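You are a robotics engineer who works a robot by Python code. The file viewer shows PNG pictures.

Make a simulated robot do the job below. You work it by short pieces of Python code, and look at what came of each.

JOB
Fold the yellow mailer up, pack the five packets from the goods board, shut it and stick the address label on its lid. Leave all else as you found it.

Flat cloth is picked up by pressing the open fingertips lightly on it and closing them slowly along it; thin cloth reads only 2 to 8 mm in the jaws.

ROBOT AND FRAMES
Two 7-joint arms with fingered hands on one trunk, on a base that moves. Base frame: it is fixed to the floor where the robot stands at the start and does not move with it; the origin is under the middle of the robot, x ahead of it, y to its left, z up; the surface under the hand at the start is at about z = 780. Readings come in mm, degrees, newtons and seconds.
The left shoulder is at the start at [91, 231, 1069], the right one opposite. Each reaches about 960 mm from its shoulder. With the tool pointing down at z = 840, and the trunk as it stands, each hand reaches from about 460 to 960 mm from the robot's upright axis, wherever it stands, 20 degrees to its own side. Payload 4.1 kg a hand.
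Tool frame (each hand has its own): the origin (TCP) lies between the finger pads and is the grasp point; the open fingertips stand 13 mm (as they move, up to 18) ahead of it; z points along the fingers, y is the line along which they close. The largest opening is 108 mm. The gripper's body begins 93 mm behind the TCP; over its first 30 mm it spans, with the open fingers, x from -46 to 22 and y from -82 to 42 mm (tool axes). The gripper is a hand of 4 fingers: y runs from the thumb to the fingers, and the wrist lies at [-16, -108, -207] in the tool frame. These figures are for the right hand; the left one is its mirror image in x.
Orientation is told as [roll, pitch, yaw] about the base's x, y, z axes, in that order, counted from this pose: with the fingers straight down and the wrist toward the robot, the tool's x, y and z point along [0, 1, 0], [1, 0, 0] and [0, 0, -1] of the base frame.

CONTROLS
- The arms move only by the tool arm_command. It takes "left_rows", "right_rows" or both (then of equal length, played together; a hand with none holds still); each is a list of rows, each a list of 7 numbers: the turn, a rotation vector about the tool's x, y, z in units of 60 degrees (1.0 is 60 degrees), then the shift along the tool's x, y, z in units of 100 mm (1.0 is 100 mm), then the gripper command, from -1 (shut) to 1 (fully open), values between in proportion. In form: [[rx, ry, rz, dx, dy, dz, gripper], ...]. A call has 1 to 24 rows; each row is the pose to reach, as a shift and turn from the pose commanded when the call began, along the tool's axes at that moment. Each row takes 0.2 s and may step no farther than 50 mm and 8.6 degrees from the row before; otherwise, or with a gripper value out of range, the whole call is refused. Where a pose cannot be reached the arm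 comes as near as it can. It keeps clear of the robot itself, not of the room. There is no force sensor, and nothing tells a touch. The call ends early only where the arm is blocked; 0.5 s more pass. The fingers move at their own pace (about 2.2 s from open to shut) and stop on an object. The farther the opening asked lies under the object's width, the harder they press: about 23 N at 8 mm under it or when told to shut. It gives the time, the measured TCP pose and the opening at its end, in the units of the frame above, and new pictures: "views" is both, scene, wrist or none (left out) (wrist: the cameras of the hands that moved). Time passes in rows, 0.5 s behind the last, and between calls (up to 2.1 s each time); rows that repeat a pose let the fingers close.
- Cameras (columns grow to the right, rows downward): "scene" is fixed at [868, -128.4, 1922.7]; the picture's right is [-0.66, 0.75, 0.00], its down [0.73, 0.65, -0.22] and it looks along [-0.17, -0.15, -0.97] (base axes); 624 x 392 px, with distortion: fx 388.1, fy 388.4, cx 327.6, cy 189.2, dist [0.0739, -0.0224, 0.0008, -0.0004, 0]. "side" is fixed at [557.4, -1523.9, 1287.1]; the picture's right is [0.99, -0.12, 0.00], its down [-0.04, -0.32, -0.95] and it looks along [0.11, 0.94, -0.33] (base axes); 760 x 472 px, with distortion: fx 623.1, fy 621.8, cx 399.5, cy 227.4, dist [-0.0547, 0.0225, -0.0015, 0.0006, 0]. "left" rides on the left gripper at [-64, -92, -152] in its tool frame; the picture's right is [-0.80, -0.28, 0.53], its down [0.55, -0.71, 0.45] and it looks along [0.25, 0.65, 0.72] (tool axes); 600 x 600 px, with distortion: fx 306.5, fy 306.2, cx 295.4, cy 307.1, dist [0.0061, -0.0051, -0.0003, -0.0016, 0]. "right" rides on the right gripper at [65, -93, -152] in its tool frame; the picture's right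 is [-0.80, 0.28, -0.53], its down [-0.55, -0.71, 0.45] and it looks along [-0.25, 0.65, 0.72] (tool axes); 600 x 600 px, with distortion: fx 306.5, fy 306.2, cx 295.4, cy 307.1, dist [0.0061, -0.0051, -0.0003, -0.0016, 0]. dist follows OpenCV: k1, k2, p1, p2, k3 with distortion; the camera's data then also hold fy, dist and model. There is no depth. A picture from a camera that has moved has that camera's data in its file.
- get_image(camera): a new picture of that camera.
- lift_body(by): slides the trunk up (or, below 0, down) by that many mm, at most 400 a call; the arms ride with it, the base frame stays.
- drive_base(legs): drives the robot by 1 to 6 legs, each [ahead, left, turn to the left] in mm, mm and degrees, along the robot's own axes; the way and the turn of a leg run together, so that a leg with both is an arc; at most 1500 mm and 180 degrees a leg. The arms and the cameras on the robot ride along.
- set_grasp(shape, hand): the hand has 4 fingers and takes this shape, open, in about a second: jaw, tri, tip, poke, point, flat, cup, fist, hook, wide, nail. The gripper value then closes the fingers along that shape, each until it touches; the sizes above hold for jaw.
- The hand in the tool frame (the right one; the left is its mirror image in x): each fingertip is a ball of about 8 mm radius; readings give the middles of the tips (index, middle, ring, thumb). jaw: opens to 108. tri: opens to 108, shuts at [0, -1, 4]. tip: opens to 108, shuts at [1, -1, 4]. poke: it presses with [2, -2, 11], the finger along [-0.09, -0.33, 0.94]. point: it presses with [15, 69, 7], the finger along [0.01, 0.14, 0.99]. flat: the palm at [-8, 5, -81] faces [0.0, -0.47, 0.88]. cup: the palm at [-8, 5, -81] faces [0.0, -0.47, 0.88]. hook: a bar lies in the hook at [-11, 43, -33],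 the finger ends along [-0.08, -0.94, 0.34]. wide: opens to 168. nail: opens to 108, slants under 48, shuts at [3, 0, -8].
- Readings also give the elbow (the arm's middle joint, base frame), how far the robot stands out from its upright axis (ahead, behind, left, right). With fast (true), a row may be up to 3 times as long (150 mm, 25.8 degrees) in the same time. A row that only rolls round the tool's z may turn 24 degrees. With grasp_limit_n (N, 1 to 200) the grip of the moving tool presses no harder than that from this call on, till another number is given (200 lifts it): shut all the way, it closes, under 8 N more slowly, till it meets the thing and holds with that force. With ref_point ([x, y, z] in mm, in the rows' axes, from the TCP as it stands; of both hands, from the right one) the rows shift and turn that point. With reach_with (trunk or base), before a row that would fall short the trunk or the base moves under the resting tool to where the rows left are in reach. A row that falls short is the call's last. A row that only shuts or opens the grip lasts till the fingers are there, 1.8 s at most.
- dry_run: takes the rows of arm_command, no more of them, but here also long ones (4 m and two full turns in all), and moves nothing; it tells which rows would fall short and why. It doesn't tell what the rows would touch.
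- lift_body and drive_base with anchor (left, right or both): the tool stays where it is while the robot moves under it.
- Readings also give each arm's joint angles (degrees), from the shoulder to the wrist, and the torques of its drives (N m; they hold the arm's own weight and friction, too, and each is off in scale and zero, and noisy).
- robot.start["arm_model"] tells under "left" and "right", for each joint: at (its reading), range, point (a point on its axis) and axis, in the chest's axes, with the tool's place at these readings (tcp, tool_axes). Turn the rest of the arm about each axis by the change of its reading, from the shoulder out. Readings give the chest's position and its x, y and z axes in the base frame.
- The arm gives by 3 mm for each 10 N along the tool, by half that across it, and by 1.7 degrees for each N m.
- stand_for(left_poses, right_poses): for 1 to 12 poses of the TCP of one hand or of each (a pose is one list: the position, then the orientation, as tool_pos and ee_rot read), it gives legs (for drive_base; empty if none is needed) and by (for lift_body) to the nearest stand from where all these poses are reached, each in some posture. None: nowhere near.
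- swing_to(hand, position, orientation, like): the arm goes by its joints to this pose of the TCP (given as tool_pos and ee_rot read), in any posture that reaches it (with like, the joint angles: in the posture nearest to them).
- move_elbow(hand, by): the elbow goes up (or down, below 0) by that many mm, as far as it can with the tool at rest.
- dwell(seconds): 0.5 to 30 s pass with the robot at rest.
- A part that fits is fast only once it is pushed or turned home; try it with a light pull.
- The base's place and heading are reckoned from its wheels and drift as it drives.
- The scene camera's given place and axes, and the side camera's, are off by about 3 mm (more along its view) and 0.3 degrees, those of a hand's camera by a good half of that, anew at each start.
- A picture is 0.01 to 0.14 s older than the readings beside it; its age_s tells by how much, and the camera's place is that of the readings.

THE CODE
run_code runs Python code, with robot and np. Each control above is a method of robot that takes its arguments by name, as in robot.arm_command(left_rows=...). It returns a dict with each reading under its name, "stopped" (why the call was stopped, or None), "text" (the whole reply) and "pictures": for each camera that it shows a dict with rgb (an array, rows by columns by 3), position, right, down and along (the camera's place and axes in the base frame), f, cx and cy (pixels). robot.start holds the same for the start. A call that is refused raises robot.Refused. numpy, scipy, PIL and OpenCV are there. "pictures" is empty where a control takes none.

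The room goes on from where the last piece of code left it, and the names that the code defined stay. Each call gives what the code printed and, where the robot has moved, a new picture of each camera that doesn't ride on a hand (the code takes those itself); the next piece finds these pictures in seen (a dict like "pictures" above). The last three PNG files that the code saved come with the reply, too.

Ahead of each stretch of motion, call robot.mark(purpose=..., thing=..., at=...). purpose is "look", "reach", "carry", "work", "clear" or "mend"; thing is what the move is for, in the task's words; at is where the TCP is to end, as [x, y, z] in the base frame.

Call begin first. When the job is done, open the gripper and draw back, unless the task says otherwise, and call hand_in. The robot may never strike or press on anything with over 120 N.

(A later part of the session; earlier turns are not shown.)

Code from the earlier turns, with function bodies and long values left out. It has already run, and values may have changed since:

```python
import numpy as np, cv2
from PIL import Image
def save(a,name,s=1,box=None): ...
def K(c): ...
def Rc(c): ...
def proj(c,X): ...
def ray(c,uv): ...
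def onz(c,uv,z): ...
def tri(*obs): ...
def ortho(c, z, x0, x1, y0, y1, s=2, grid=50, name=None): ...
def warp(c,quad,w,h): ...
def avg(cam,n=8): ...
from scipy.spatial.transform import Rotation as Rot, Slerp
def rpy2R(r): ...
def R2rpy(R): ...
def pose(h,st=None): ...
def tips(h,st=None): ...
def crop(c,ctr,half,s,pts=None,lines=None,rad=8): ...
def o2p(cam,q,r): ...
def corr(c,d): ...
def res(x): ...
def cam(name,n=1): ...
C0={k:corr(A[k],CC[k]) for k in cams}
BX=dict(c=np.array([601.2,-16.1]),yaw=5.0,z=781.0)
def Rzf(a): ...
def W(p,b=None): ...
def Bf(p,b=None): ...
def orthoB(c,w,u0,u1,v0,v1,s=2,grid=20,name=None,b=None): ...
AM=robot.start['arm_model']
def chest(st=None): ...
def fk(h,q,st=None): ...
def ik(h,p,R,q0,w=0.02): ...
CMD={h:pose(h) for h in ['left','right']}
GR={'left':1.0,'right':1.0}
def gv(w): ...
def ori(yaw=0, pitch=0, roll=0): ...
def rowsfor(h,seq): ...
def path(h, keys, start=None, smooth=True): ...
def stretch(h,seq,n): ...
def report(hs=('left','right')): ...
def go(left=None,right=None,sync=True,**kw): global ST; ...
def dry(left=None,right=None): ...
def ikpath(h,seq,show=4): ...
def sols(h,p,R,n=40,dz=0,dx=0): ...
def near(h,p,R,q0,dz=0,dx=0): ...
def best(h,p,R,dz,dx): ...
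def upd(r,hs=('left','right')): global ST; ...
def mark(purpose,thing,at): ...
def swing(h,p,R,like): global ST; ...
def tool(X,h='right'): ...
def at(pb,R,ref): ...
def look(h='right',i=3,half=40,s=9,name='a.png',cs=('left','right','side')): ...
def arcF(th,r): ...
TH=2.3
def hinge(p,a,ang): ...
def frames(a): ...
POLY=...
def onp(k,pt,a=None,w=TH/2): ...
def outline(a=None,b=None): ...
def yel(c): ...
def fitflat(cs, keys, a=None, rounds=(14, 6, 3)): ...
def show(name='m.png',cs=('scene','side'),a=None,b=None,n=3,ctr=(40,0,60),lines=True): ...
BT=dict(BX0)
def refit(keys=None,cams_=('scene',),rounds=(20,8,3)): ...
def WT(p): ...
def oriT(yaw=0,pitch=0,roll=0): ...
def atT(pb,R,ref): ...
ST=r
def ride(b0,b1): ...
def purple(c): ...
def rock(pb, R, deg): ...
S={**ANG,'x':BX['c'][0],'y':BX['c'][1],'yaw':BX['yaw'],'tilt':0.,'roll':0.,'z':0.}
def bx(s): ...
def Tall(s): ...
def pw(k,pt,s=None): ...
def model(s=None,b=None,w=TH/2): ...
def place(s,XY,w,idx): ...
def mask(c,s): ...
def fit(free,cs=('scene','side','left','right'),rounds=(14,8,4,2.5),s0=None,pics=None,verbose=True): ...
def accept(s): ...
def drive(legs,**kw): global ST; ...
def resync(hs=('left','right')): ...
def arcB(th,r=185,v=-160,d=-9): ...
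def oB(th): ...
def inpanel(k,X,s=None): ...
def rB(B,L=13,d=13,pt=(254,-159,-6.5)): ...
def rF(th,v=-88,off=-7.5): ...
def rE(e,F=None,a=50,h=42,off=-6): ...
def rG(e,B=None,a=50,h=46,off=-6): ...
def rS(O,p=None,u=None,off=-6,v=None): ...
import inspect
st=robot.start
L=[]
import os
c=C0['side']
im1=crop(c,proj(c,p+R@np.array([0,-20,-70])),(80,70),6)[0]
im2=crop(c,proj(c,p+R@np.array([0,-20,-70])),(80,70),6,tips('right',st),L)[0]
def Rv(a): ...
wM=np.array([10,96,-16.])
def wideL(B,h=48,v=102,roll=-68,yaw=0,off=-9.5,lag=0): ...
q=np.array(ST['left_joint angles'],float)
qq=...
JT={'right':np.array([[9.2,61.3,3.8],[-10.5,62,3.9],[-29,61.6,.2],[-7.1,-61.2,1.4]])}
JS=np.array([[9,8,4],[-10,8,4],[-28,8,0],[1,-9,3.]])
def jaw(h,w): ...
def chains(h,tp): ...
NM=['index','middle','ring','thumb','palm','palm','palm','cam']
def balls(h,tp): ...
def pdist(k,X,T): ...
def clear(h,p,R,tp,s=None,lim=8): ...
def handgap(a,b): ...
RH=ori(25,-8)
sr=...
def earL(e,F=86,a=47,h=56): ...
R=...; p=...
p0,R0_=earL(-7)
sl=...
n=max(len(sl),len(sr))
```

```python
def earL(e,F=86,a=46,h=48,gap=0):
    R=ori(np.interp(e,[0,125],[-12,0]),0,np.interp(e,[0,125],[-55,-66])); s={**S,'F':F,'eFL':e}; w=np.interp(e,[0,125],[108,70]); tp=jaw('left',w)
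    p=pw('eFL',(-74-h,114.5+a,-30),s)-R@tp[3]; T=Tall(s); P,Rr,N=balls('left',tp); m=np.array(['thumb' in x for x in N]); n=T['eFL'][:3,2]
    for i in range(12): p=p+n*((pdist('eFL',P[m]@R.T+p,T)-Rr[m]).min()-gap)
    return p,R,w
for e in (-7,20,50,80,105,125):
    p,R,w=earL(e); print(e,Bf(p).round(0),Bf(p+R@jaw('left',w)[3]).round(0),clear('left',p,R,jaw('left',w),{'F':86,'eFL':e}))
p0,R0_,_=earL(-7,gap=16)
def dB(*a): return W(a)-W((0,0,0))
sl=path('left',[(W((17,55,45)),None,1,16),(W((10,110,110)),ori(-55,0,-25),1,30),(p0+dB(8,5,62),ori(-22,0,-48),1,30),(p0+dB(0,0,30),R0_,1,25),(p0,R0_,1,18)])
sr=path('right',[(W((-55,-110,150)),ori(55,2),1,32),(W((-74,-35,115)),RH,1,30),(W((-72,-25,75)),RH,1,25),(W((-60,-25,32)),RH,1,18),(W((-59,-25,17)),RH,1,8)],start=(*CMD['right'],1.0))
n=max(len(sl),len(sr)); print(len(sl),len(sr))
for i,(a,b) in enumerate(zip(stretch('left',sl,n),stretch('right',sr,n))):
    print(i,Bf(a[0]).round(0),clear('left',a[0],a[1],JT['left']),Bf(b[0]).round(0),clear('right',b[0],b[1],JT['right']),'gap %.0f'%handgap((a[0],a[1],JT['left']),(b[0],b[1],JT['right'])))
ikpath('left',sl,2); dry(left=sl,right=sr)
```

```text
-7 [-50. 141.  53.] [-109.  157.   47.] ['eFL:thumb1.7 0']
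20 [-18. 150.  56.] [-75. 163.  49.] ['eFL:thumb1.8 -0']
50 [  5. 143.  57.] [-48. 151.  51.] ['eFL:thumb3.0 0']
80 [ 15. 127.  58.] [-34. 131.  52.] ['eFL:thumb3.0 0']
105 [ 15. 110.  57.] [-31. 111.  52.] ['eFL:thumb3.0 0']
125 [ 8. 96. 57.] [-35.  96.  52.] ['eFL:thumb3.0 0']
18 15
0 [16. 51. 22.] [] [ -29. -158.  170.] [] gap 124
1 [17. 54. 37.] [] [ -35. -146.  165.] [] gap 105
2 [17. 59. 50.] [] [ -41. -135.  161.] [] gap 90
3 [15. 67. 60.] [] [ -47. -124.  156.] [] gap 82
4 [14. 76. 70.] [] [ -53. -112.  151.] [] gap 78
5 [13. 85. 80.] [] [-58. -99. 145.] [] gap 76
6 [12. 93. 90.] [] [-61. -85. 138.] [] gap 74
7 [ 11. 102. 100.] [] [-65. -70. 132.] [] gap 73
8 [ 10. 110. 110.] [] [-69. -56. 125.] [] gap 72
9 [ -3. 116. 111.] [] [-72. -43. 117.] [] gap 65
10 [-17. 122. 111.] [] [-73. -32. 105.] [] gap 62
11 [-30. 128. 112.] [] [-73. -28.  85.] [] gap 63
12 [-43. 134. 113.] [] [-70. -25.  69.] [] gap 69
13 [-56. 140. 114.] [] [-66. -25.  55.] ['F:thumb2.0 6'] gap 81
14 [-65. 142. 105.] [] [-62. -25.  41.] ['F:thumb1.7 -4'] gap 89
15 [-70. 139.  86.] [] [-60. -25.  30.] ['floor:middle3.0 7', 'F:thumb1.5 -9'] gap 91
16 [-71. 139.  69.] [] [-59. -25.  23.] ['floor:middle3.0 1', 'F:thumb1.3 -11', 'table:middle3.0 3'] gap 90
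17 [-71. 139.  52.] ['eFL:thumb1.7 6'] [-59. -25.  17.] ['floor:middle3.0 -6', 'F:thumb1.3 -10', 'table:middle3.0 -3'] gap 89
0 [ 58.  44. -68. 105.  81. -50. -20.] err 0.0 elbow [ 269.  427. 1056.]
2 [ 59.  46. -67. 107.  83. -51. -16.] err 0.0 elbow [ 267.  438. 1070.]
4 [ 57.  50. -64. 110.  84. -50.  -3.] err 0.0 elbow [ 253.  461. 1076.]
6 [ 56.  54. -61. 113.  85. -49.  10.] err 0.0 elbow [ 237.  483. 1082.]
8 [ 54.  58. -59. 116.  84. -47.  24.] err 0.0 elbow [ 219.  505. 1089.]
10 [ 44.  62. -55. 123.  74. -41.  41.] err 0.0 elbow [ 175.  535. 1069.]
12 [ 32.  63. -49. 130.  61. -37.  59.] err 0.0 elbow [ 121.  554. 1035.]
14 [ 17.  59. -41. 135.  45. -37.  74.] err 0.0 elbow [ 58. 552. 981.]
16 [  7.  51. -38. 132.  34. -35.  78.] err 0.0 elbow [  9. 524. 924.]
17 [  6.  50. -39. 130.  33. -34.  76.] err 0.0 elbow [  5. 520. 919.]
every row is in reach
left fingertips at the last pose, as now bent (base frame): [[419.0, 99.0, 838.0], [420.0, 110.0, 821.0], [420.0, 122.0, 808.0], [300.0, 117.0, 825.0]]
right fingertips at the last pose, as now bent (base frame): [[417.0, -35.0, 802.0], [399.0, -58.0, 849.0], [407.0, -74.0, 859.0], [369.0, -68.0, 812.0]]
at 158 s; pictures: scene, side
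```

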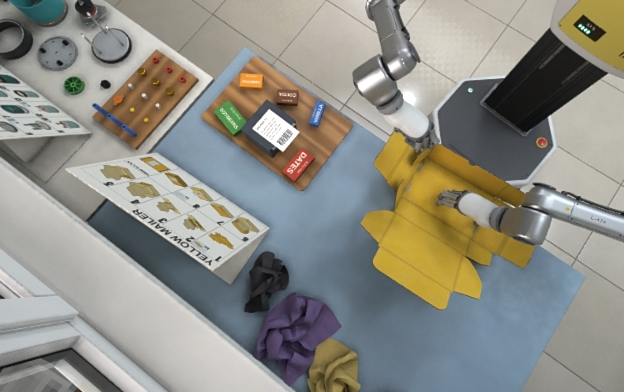

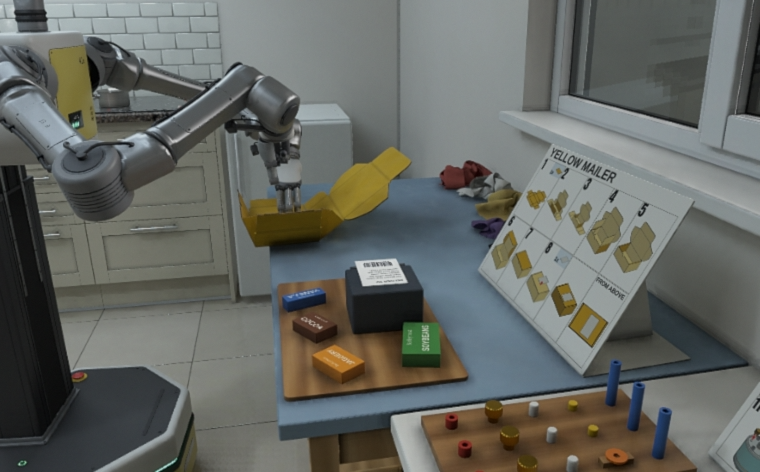

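```python
mark('reach','yellow mailer: front-left ear (right hand holds the floor)',sl[-1][0])
upd(robot.set_grasp(shape='jaw',hand='right'),()); GR['right']=1.0
go(left=sl,right=sr)
print(Bf(tips('right')).round(1),Bf(tips('left')).round(1))
S['F']=86
accept(fit(['x','y','yaw','F','B','L','oR','eFL','dR','dL']))
show(cs=('scene','side','left','right'),ctr=(20,0,40))
```

```text
left box [-73.1 139.4  52.3] err [-2.1  0.6  0.4] rot err [-0.  -0.3 -0. ] w 105.7 q [6.4, 51.3, -40.4, 130.6, 30.9, -32.3, 78.6]
right box [-59.9 -23.6  23. ] err [-0.9  1.4  6. ] rot err [ 0.6 -0.8  0.1] w 103.8 q [37.8, 34.8, -57.7, 124.1, 30.8, -83.7, 45.4]
[[  -9.5    8.8   11.8]
 [  -0.9   -6.4   11.6]
 [   7.3  -23.3   15.5]
 [-112.5  -56.6   28.1]] [[ -14.3  118.7   58.1]
 [ -12.2  129.2   41.6]
 [  -9.4  141.4   29.2]
 [-132.5  154.2   45.1]]
x=455.4(0.2) y=-15.1(0.3) yaw=9.9(0.1) F=72.0(0.3) B=36.1(0.4) L=0.1(0.5) oR=39.4(0.3) eFL=-3.1(0.5) dR=-1.3(0.5) dL=0.7(0.5) n [235, 245, 132, 114] res 0.50
at 164 s; pictures: scene, side, m.png
```

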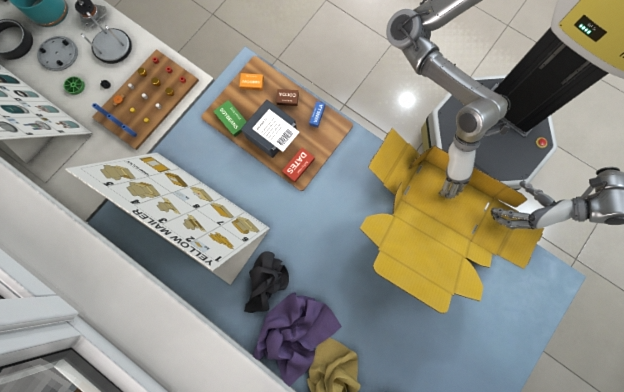

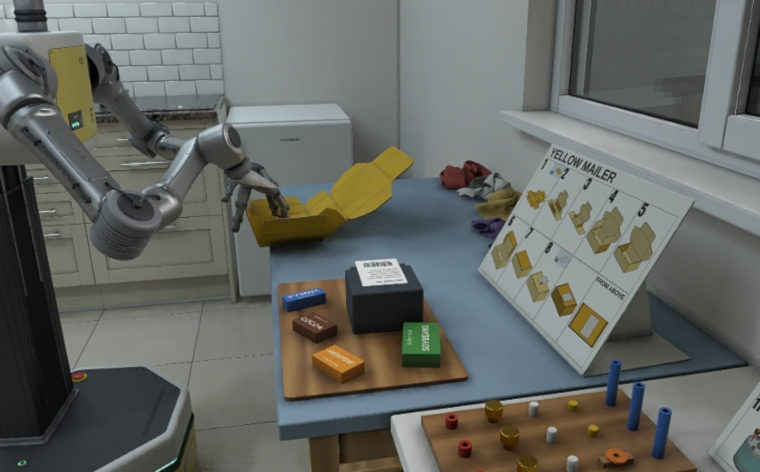

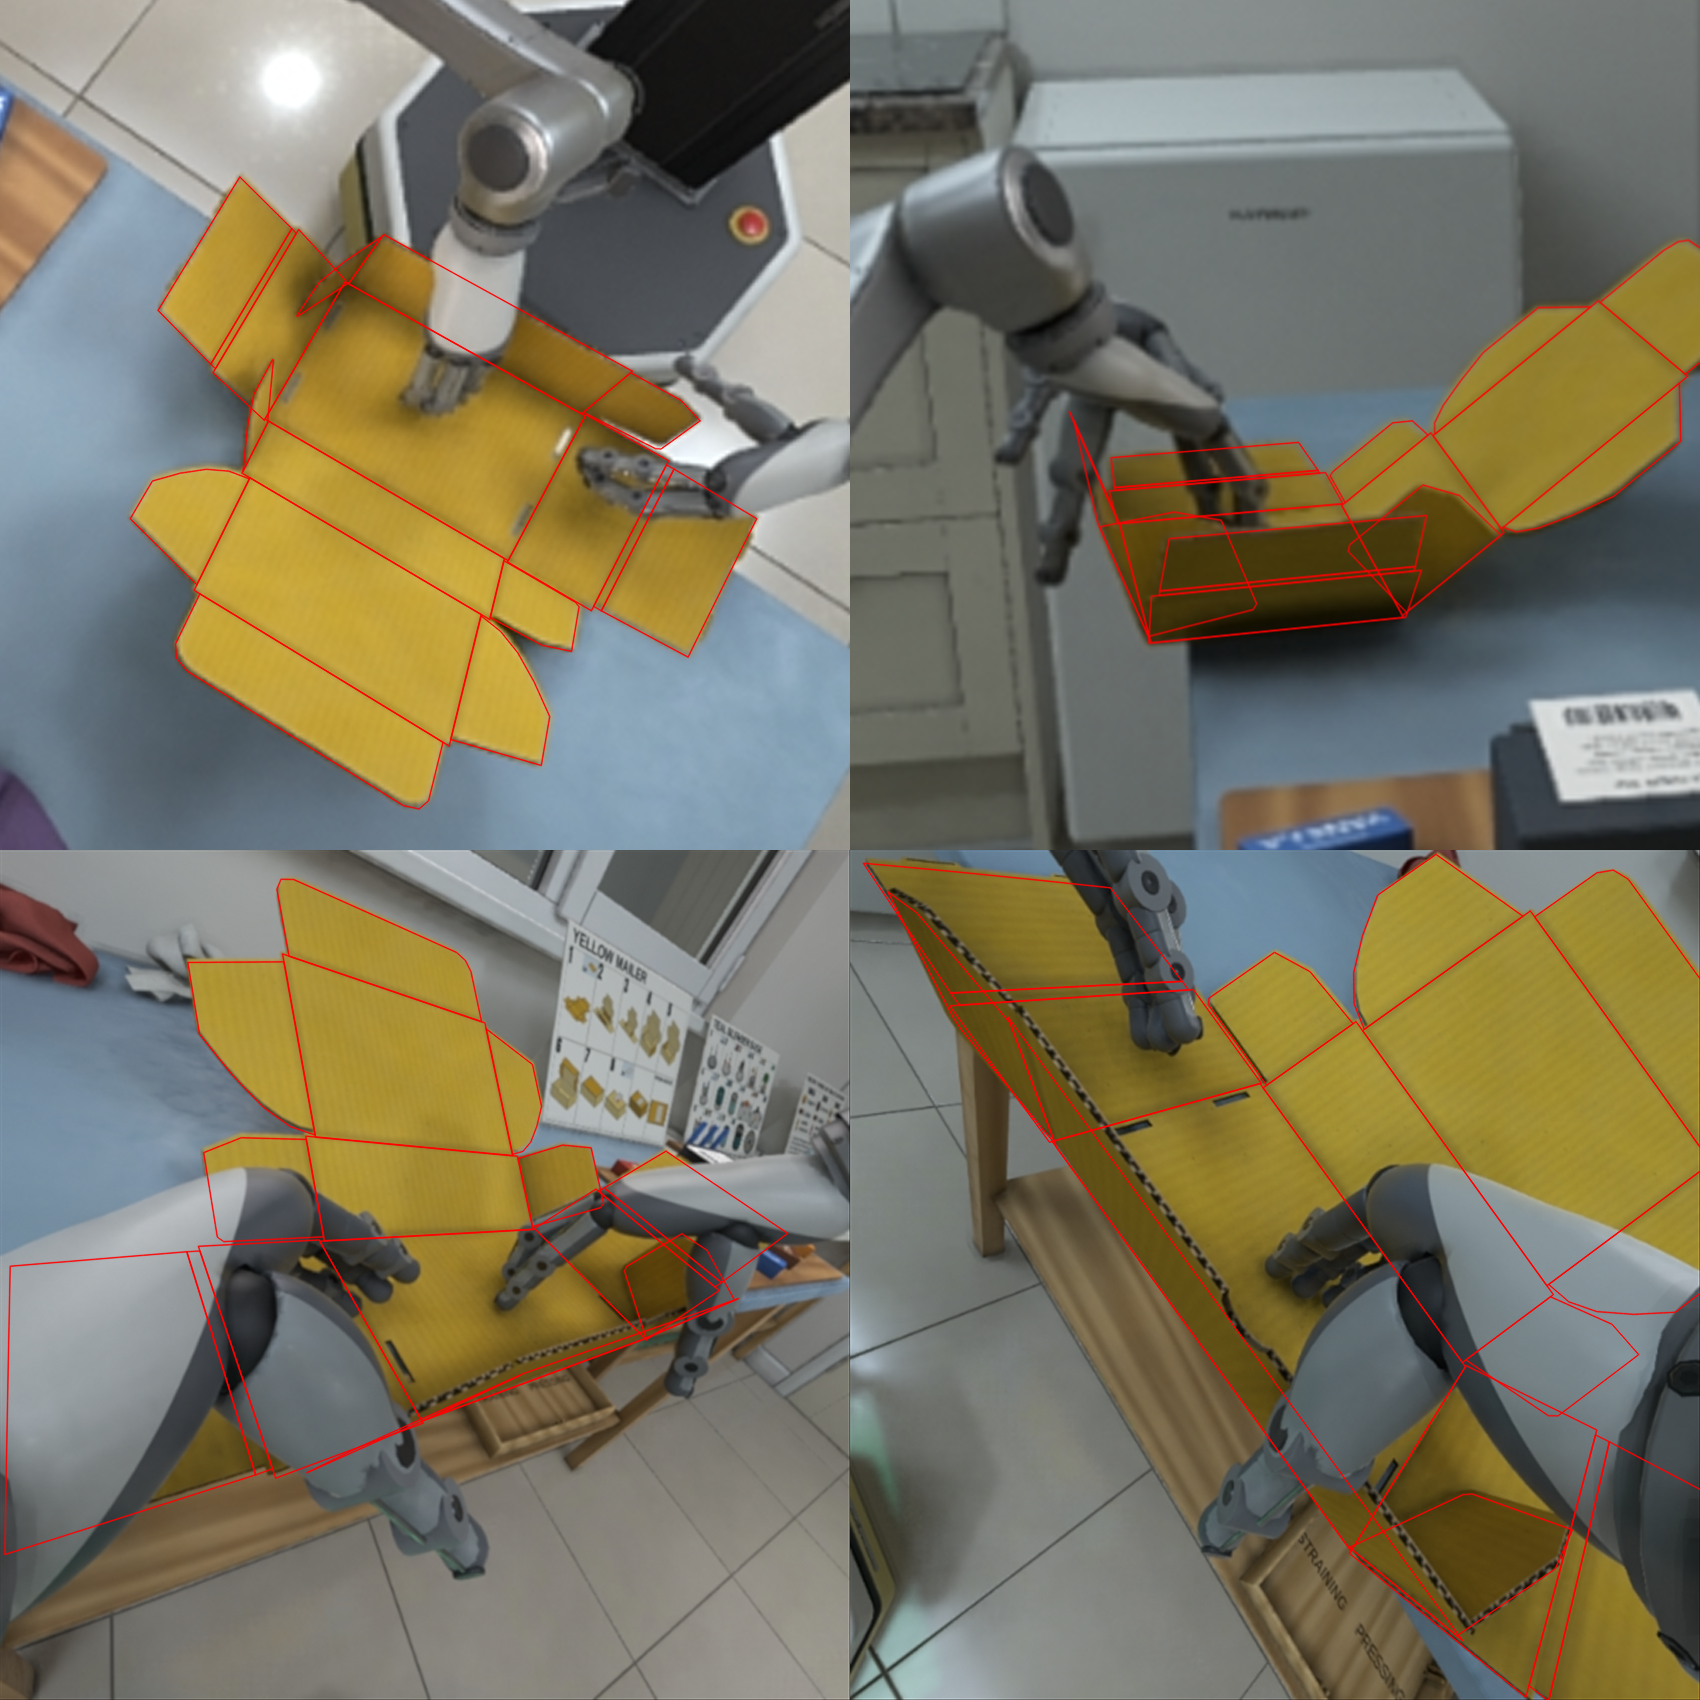

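```python
def edge_u(v=0):
    a=Bf(WT((-186,0,0))); b=Bf(WT((-186,100,0))); return a[0]+(b[0]-a[0])*(v-a[1])/(b[1]-a[1])
UE=edge_u(); print(UE,edge_u(265),edge_u(-265))
keys=[]
for e in (-3,15,35,55,75,95,110,124):
    p,R,w=earL(e,F=np.interp(e,[-3,20,124],[73,81,80]),a=48); keys.append((p,R,gv(w),15))
sl=path('left',keys)
pR,RR=CMD['right']; fwd=RR[:,1]*[1,1,0]; fwd/=np.linalg.norm(fwd)
sr=path('right',[(pR+fwd*9+[0,0,2.0],None,gv(90),3)])
for a in sl[::2]+[sl[-1]]: print(Bf(a[0]).round(0),'gap %.0f'%handgap((a[0],a[1],jaw('left',54*(a[2]+1))),(*sr[-1][:2],jaw('right',90))))
mark('work','yellow mailer: crease the front-left ear',sl[-1][0])
go(left=sl,right=sr,sync=False)
print(Bf(tips('right')).round(1),Bf(tips('left')).round(1),ST['right_fingertips'],ST['left_fingertips'])
S.update(F=80,eFL=124)
accept(fit(['x','y','yaw','F','B','L','oR','dR','dL']))
show(cs=('scene','side','left','right'),ctr=(20,0,40))
```

```text
-41.029809256390614 -18.383822196899906 -63.67579631588133
[-64. 144.  45.] gap 92
[-39. 150.  51.] gap 103
[-12. 150.  57.] gap 112
[  9. 134.  61.] gap 111
[ 11. 108.  62.] gap 82
[ 5. 95. 61.] gap 70
left box [ 4.9 96.2 60.4] err [ 0.1  0.9 -0.5] rot err [ 0.  -0.1 -0.1] w 71.6 q [7.3, 33.2, -33.8, 119.4, 22.6, -32.7, 84.8]
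right box [-58.5 -20.5  21.6] err [0.4 0.1 2.6] rot err [ 0.2 -0.6 -0.3] w 88.6 q [38.7, 34.0, -57.6, 122.3, 31.3, -83.7, 45.3]
[[ -14.2    8.2   10.8]
 [  -7.9   -9.4   10.6]
 [   0.6  -24.1   14.8]
 [-104.9  -46.7   25. ]] [[ 47.2  88.6  67.2]
 [ 46.7  97.4  49.9]
 [ 48.2 106.2  35.1]
 [-40.5  96.7  54.6]] [[8.8, 53.0, 4.0], [-9.9, 51.9, 4.4], [-26.7, 53.3, 0.0], [-5.7, -52.9, 3.5]] [[-9.2, 42.3, 4.0], [10.2, 41.7, 3.1], [27.3, 43.2, 1.1], [5.4, -45.5, 2.0]]
x=466.0(0.2) y=-21.1(0.3) yaw=3.4(0.1) F=75.2(0.4) B=35.8(0.4) L=0.2(0.5) oR=33.9(0.4) dR=-1.3(0.5) dL=1.2(0.5) n [242, 237, 115, 67] res 0.49
at 168 s; pictures: scene, side, m.png
```

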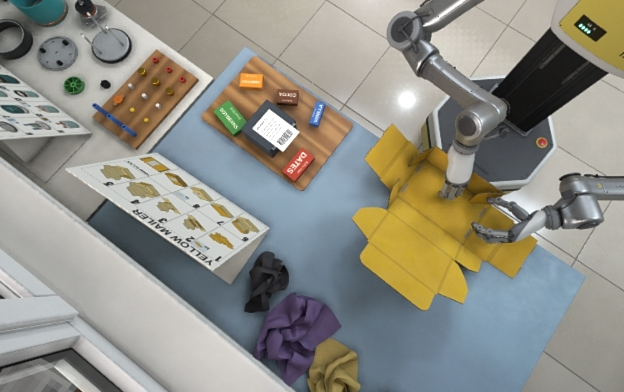

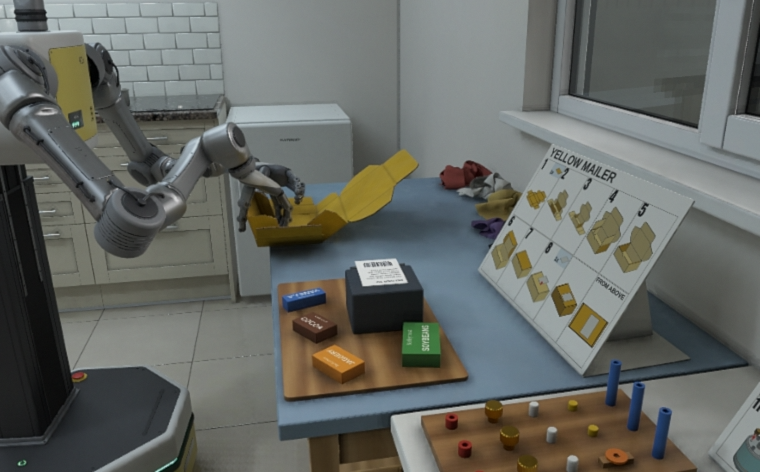

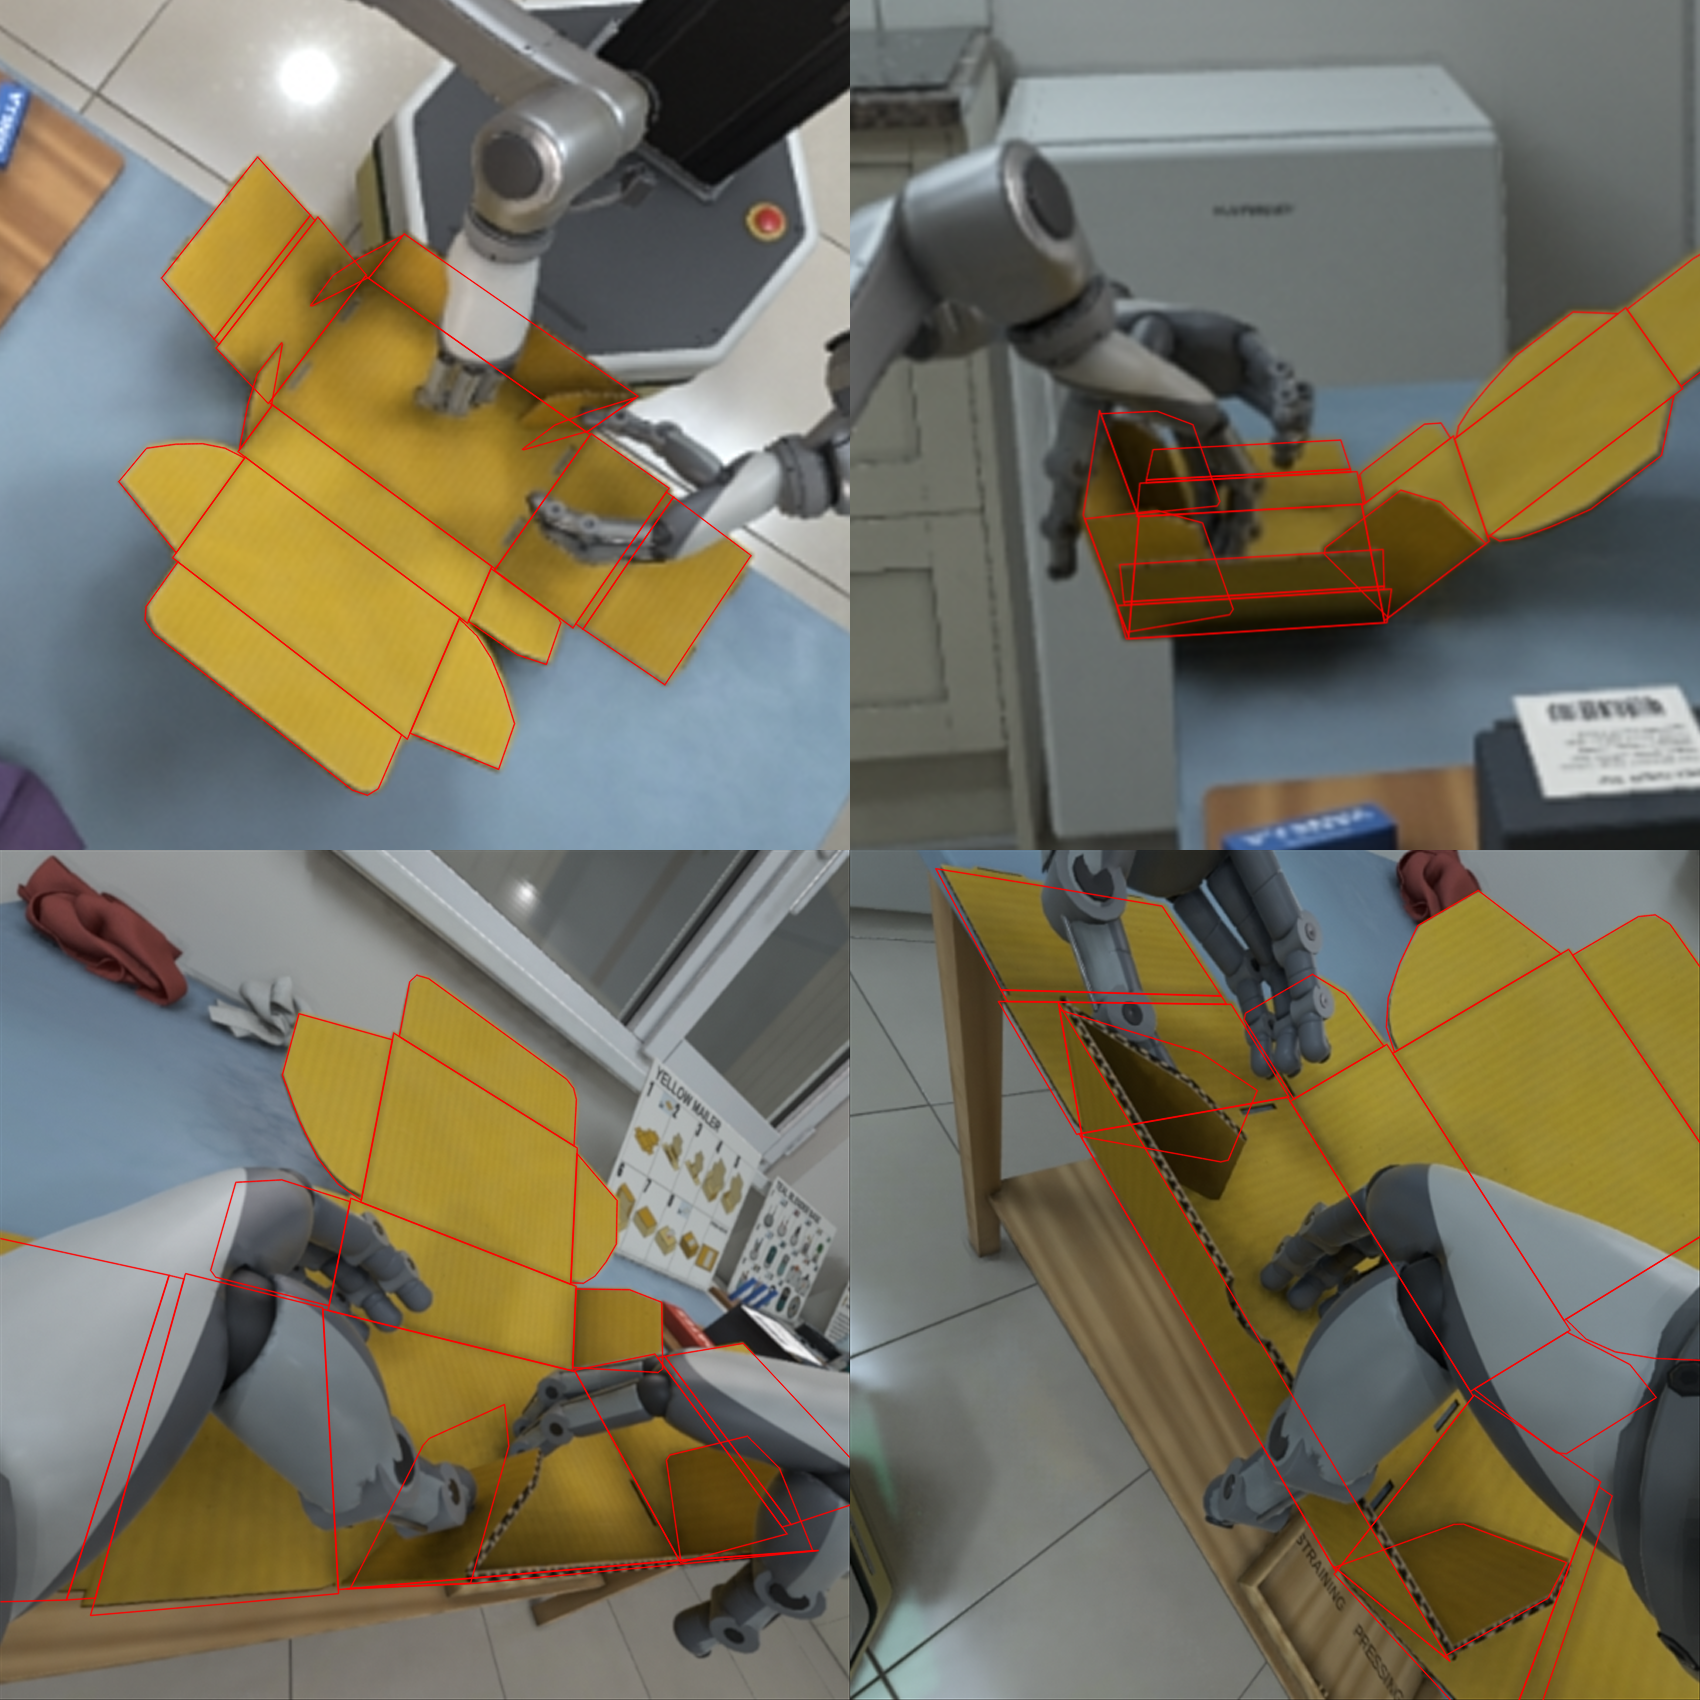

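```python
UE=edge_u(); print(UE,edge_u(265))
print(Bf(tips('right')).round(1),Bf(tips('left')).round(1))
for e in (130,135,140,145,150): print(e,clear('left',*pose('left'),ST['left_fingertips'],{'eFL':e}))
print(clear('right',*pose('right'),ST['right_fingertips']))
S['eFL']=141
cr=cam('right',3)
def pl(k,s): return pw(k,(0,0,0),s) if False else None
def outl(k,s,off=1.15): 
    Pg=np.array(POLY[k],float); return [pw(k,(a,b,off),{**S,**s}) for a,b in np.r_[Pg,Pg[:1]]]
im1=crop(cr,(230,170),(130,110),3.5,None,[outl('eFL',{'eFL':141})])[0]
im2=crop(cr,(450,490),(130,110),3.5,None,[outl('eFR',{'eFR':72})])[0]
Image.fromarray(np.hstack([im1,im2])).save('a.png')
```

```text
-50.873866318246804 -58.29837630982281
[[ -25.2   13.2   10.8]
 [ -16.9   -3.6   10.6]
 [  -6.9  -17.2   14.8]
 [-109.1  -51.6   25. ]] [[ 26.7 100.   67.2]
 [ 25.2 108.6  49.9]
 [ 25.7 117.6  35.1]
 [-61.4  98.1  54.6]]
130 ['eFL:thumb3.0 -5']
135 ['eFL:thumb3.0 -2']
140 ['eFL:thumb3.0 0']
145 ['eFL:thumb3.0 3']
150 ['eFL:thumb3.0 5']
['floor:middle3.0 0', 'F:thumb1.0 -9', 'table:middle3.0 3']
at 168 s; pictures: a.png
```

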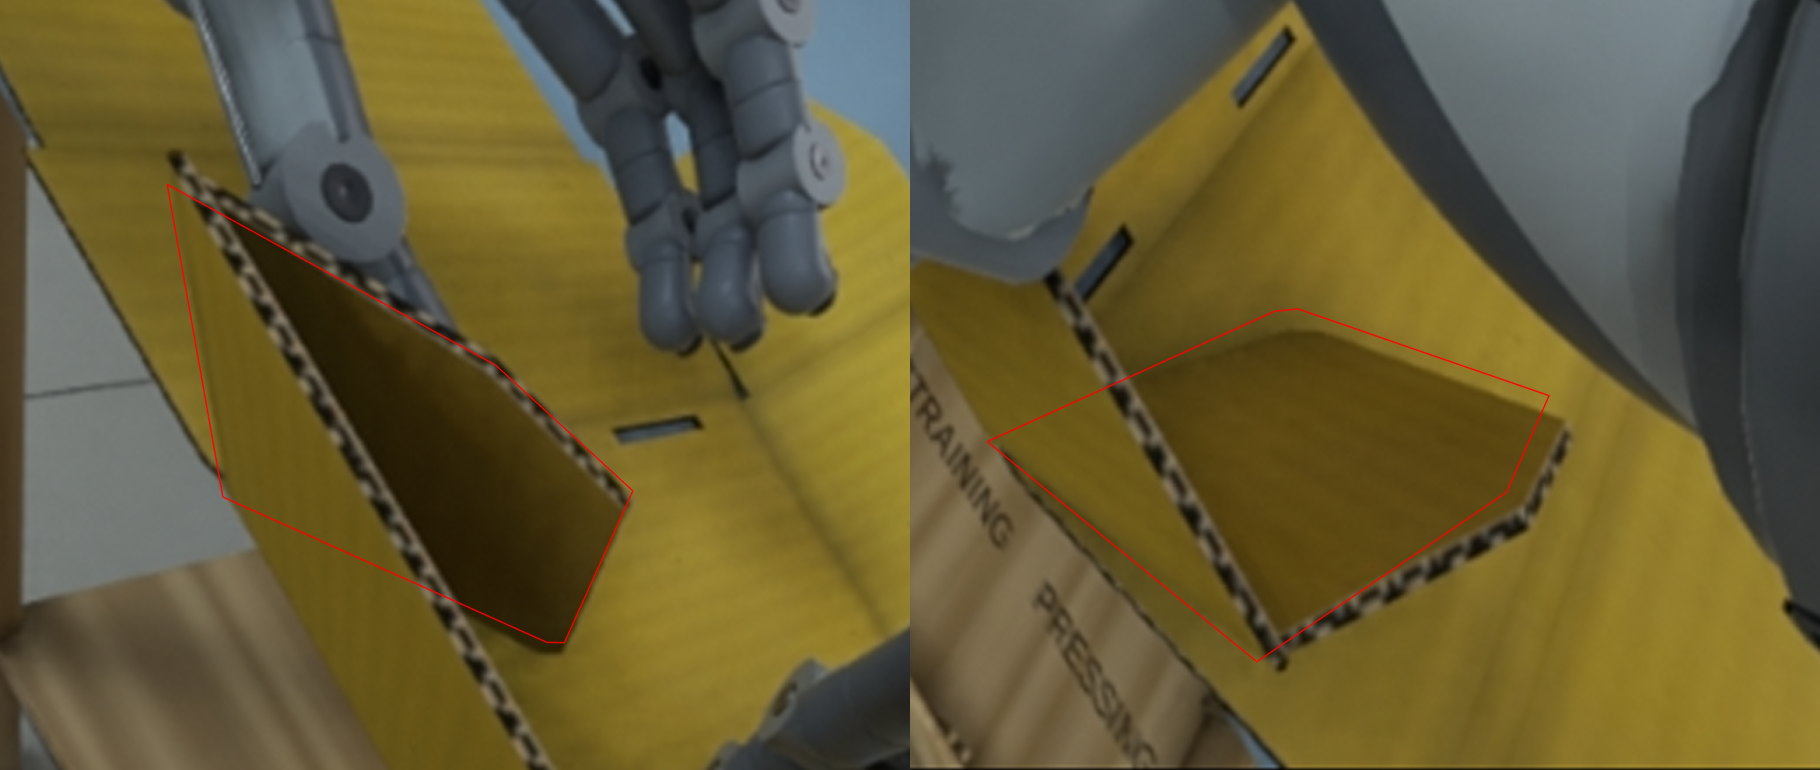

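```python
S['F']=76
pL,RL=CMD['left']; tpL=np.array(ST['left_fingertips'])
def earL2(e,F=75,a=45,h=52,R=RL):
    s={**S,'F':F,'eFL':e}; p=pw('eFL',(-74-h,114.5+a,-9.2),s)-R@tpL[3]; return p
keys=[(pL,None,None,10,1.5)]+[(earL2(e,a=a),None,None,10) for e,a in ((150,34),(160,42),(168,45))]+[(earL2(168),None,None,10,1.5)]
keys+=[(earL2(135,a=45),None,None,22),(earL2(100,a=45),None,None,25),(earL2(70,a=48)+dB(0,6,0),None,None,25)]
sl=path('left',keys)
pR,RR=CMD['right']; sr=path('right',[(pR+[0,0,-5],None,None,3)])
for a in sl: print(Bf(a[0]+a[1]@tpL[3]).round(0),'gap %.0f'%handgap((a[0],a[1],tpL),(*sr[-1][:2],jaw('right',90))),clear('left',a[0],a[1],tpL,{'eFL':168},3))
mark('work','yellow mailer: crease the front-left ear',sl[-1][0])
go(left=sl,right=sr,sync=False)
print(Bf(tips('right')).round(1),Bf(tips('left')).round(1))
S.update(eFL=85)
accept(fit(['x','y','yaw','F','B','L','oR','dR','dL']))
show(cs=('scene','side','left','right'),ctr=(20,0,40))
```

```text
[-61.  97.  55.] gap 71 []
[-62.  94.  56.] gap 69 []
[-63.  85.  58.] gap 61 []
[-66.  77.  57.] gap 55 []
[-69.  73.  56.] gap 54 ['eFL:thumb3.0 0']
[-69.  73.  56.] gap 54 ['eFL:thumb3.0 0']
[-57.  84.  60.] gap 57 []
[-47. 102.  62.] gap 70 []
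[-44. 124.  63.] gap 91 []
[-47. 147.  62.] gap 114 []
left box [ -0.9 152.8  67.1] err [ 1.1  1.5 -0.8] rot err [ 0.  -0.2 -0.1] w 71.0 q [8.2, 41.3, -32.2, 118.6, 30.4, -27.8, 84.2]
right box [-65.7 -19.7  20.6] err [0.8 0.9 6.6] rot err [ 0.8 -1.5 -0.1] w 86.3 q [38.3, 34.1, -57.7, 122.3, 30.3, -82.9, 45.1]
[[ -24.8   14.1   10.8]
 [ -16.4   -2.7   10.6]
 [  -6.4  -16.3   14.8]
 [-108.3  -51.2   25. ]] [[ 41.9 150.1  74. ]
 [ 40.4 158.7  56.7]
 [ 41.  167.6  41.9]
 [-43.9 147.4  61.3]]
x=465.8(0.2) y=-19.8(0.2) yaw=3.3(0.0) F=76.9(0.3) B=35.8(0.3) L=-0.1(0.5) oR=33.2(0.4) dR=-1.8(0.4) dL=1.2(0.5) n [229, 257, 156, 97] res 0.43
at 171 s; pictures: scene, side, m.png
```

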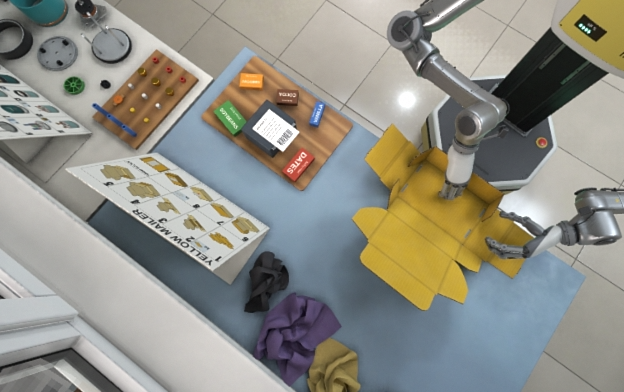

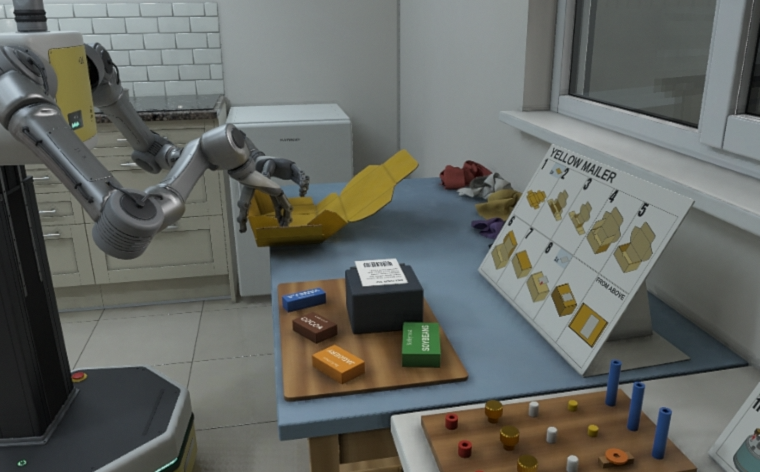

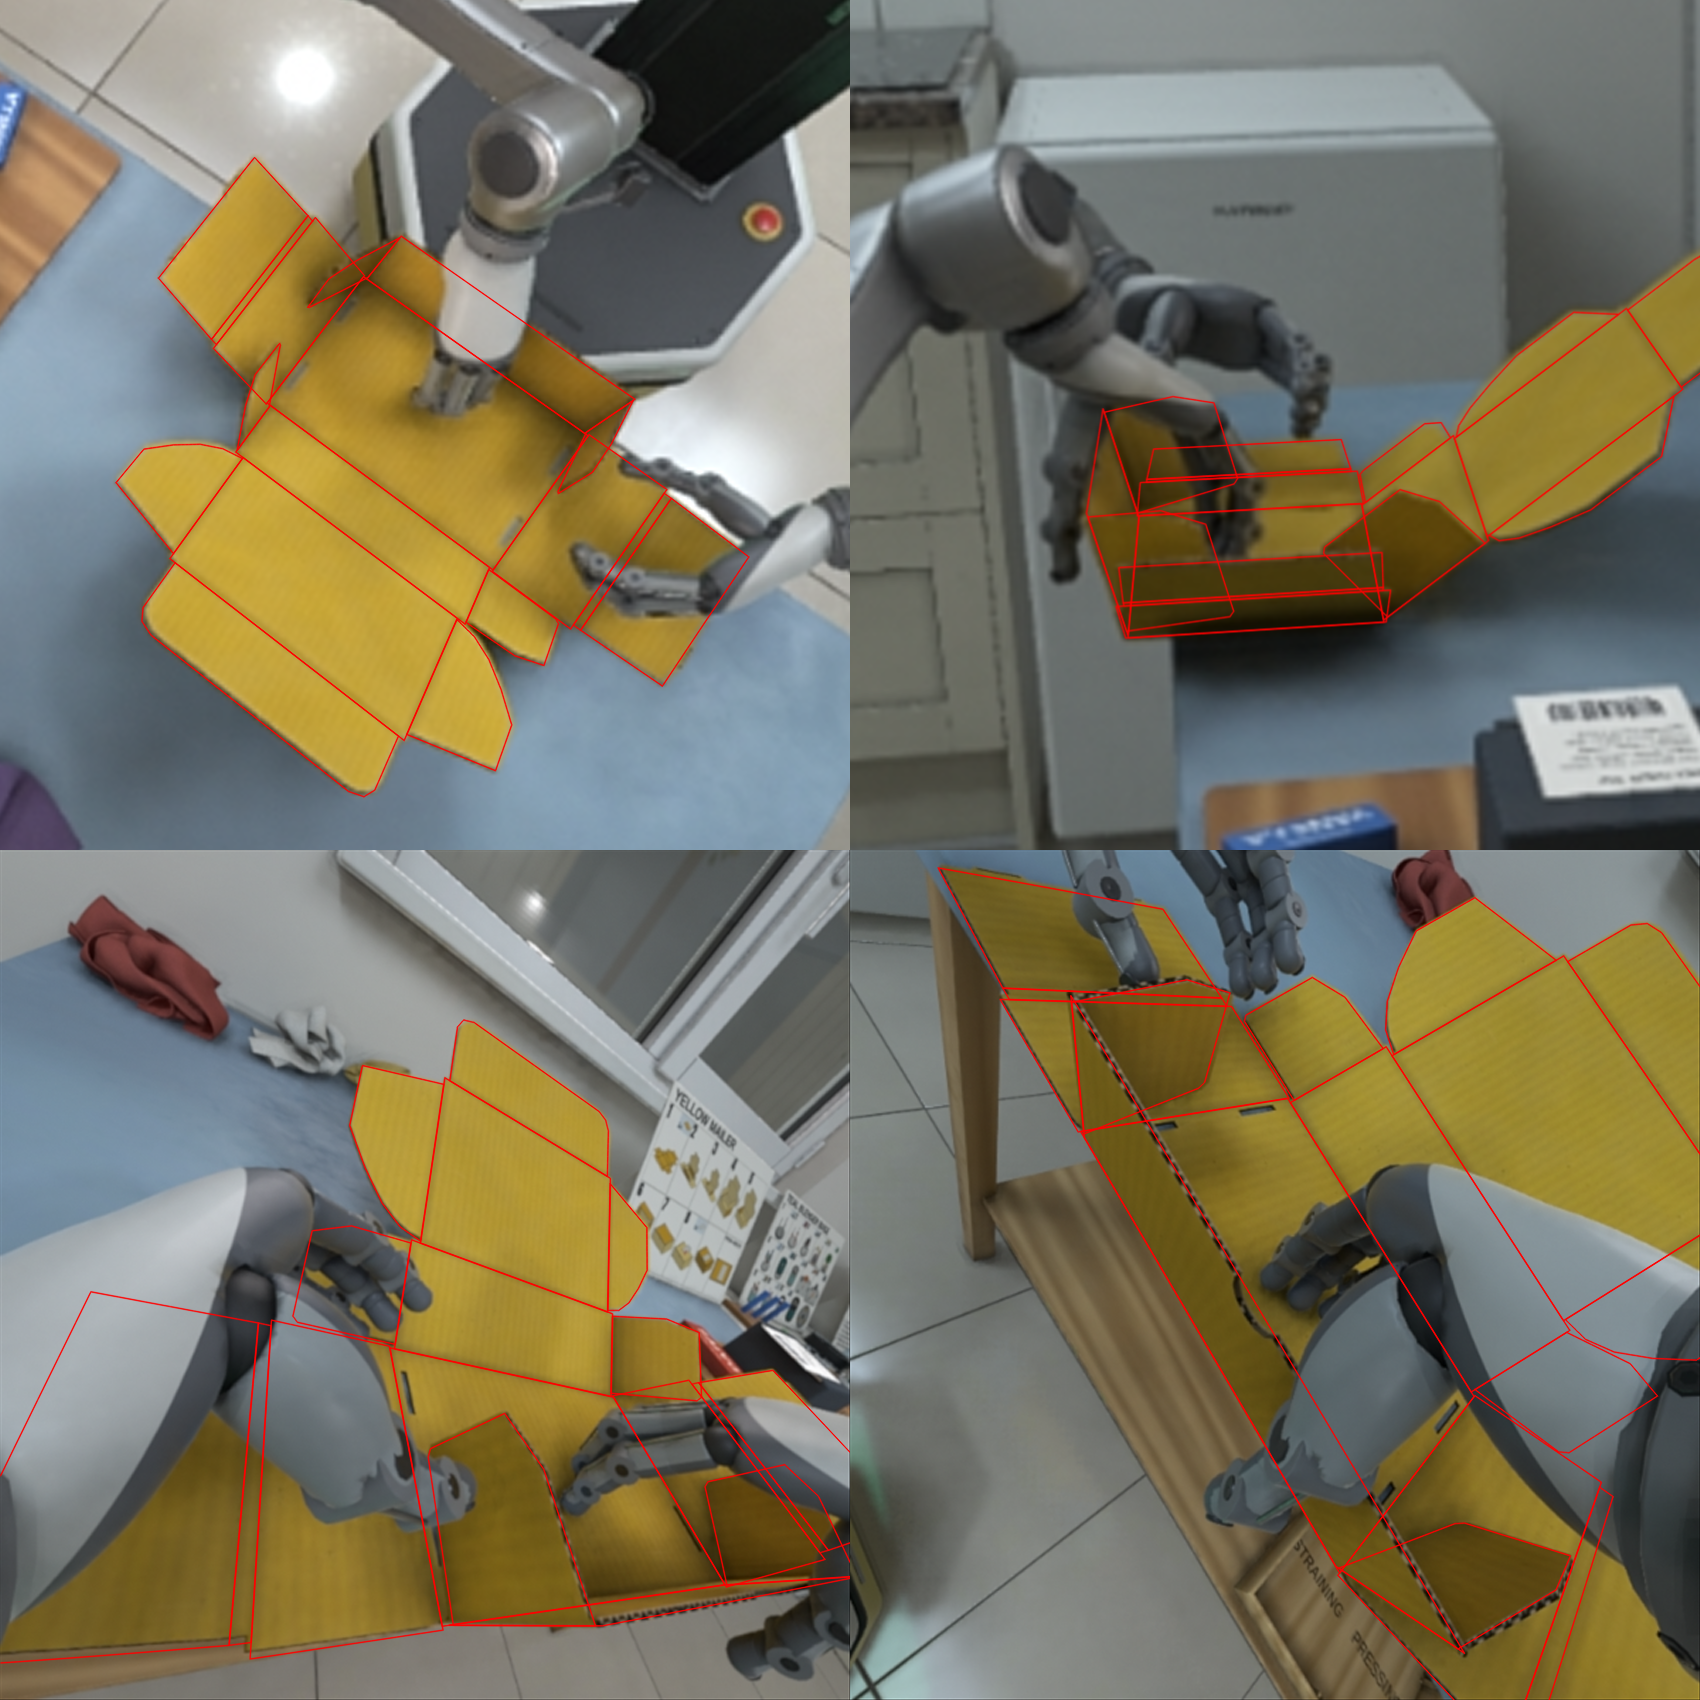

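```python
S['eFR']=66; UE=edge_u()
mark('reach','yellow mailer: back-left ear',W((90,200,70)))
upd(robot.set_grasp(shape='wide',hand='left'),()); GR['left']=1.0
print(ST['left_fingertips'],ST['left_gripper_width']); report()
WT_=np.array(ST['left_fingertips'])
p,R=pose('left'); ims=[]
for k,hf,sc in (('scene',45,9.4),('right',170,2.5)):
    c=cam(k,3); ctr=proj(c,p+R@np.array([0,0,-50])) if k=='scene' else (260,150)
    ims.append(cv2.resize(crop(c,ctr,hf,sc,None,[ch@R.T+p for ch,_ in chains('left',WT_)[:4]])[0],(850,850)))
Image.fromarray(np.hstack(ims)).save('a.png')
```

```text
[[-8.7, 89.2, -17.6], [10.5, 87.7, -16.4], [27.2, 89.1, -18.7], [10.2, -89.8, -16.5]] 164.8
left box [ -1.  151.4  67.2] err [ 1.2  1.4 -0.7] rot err [ 0.  -0.2 -0.1] w 164.8 q [8.2, 41.3, -32.2, 118.6, 30.3, -27.8, 84.2]
right box [-65.6 -21.6  20.6] err [0.6 0.4 6.6] rot err [ 0.8 -1.5 -0.2] w 86.6 q [38.3, 34.1, -57.7, 122.4, 30.2, -82.9, 45.1]
at 172 s; pictures: scene, side, a.png
```

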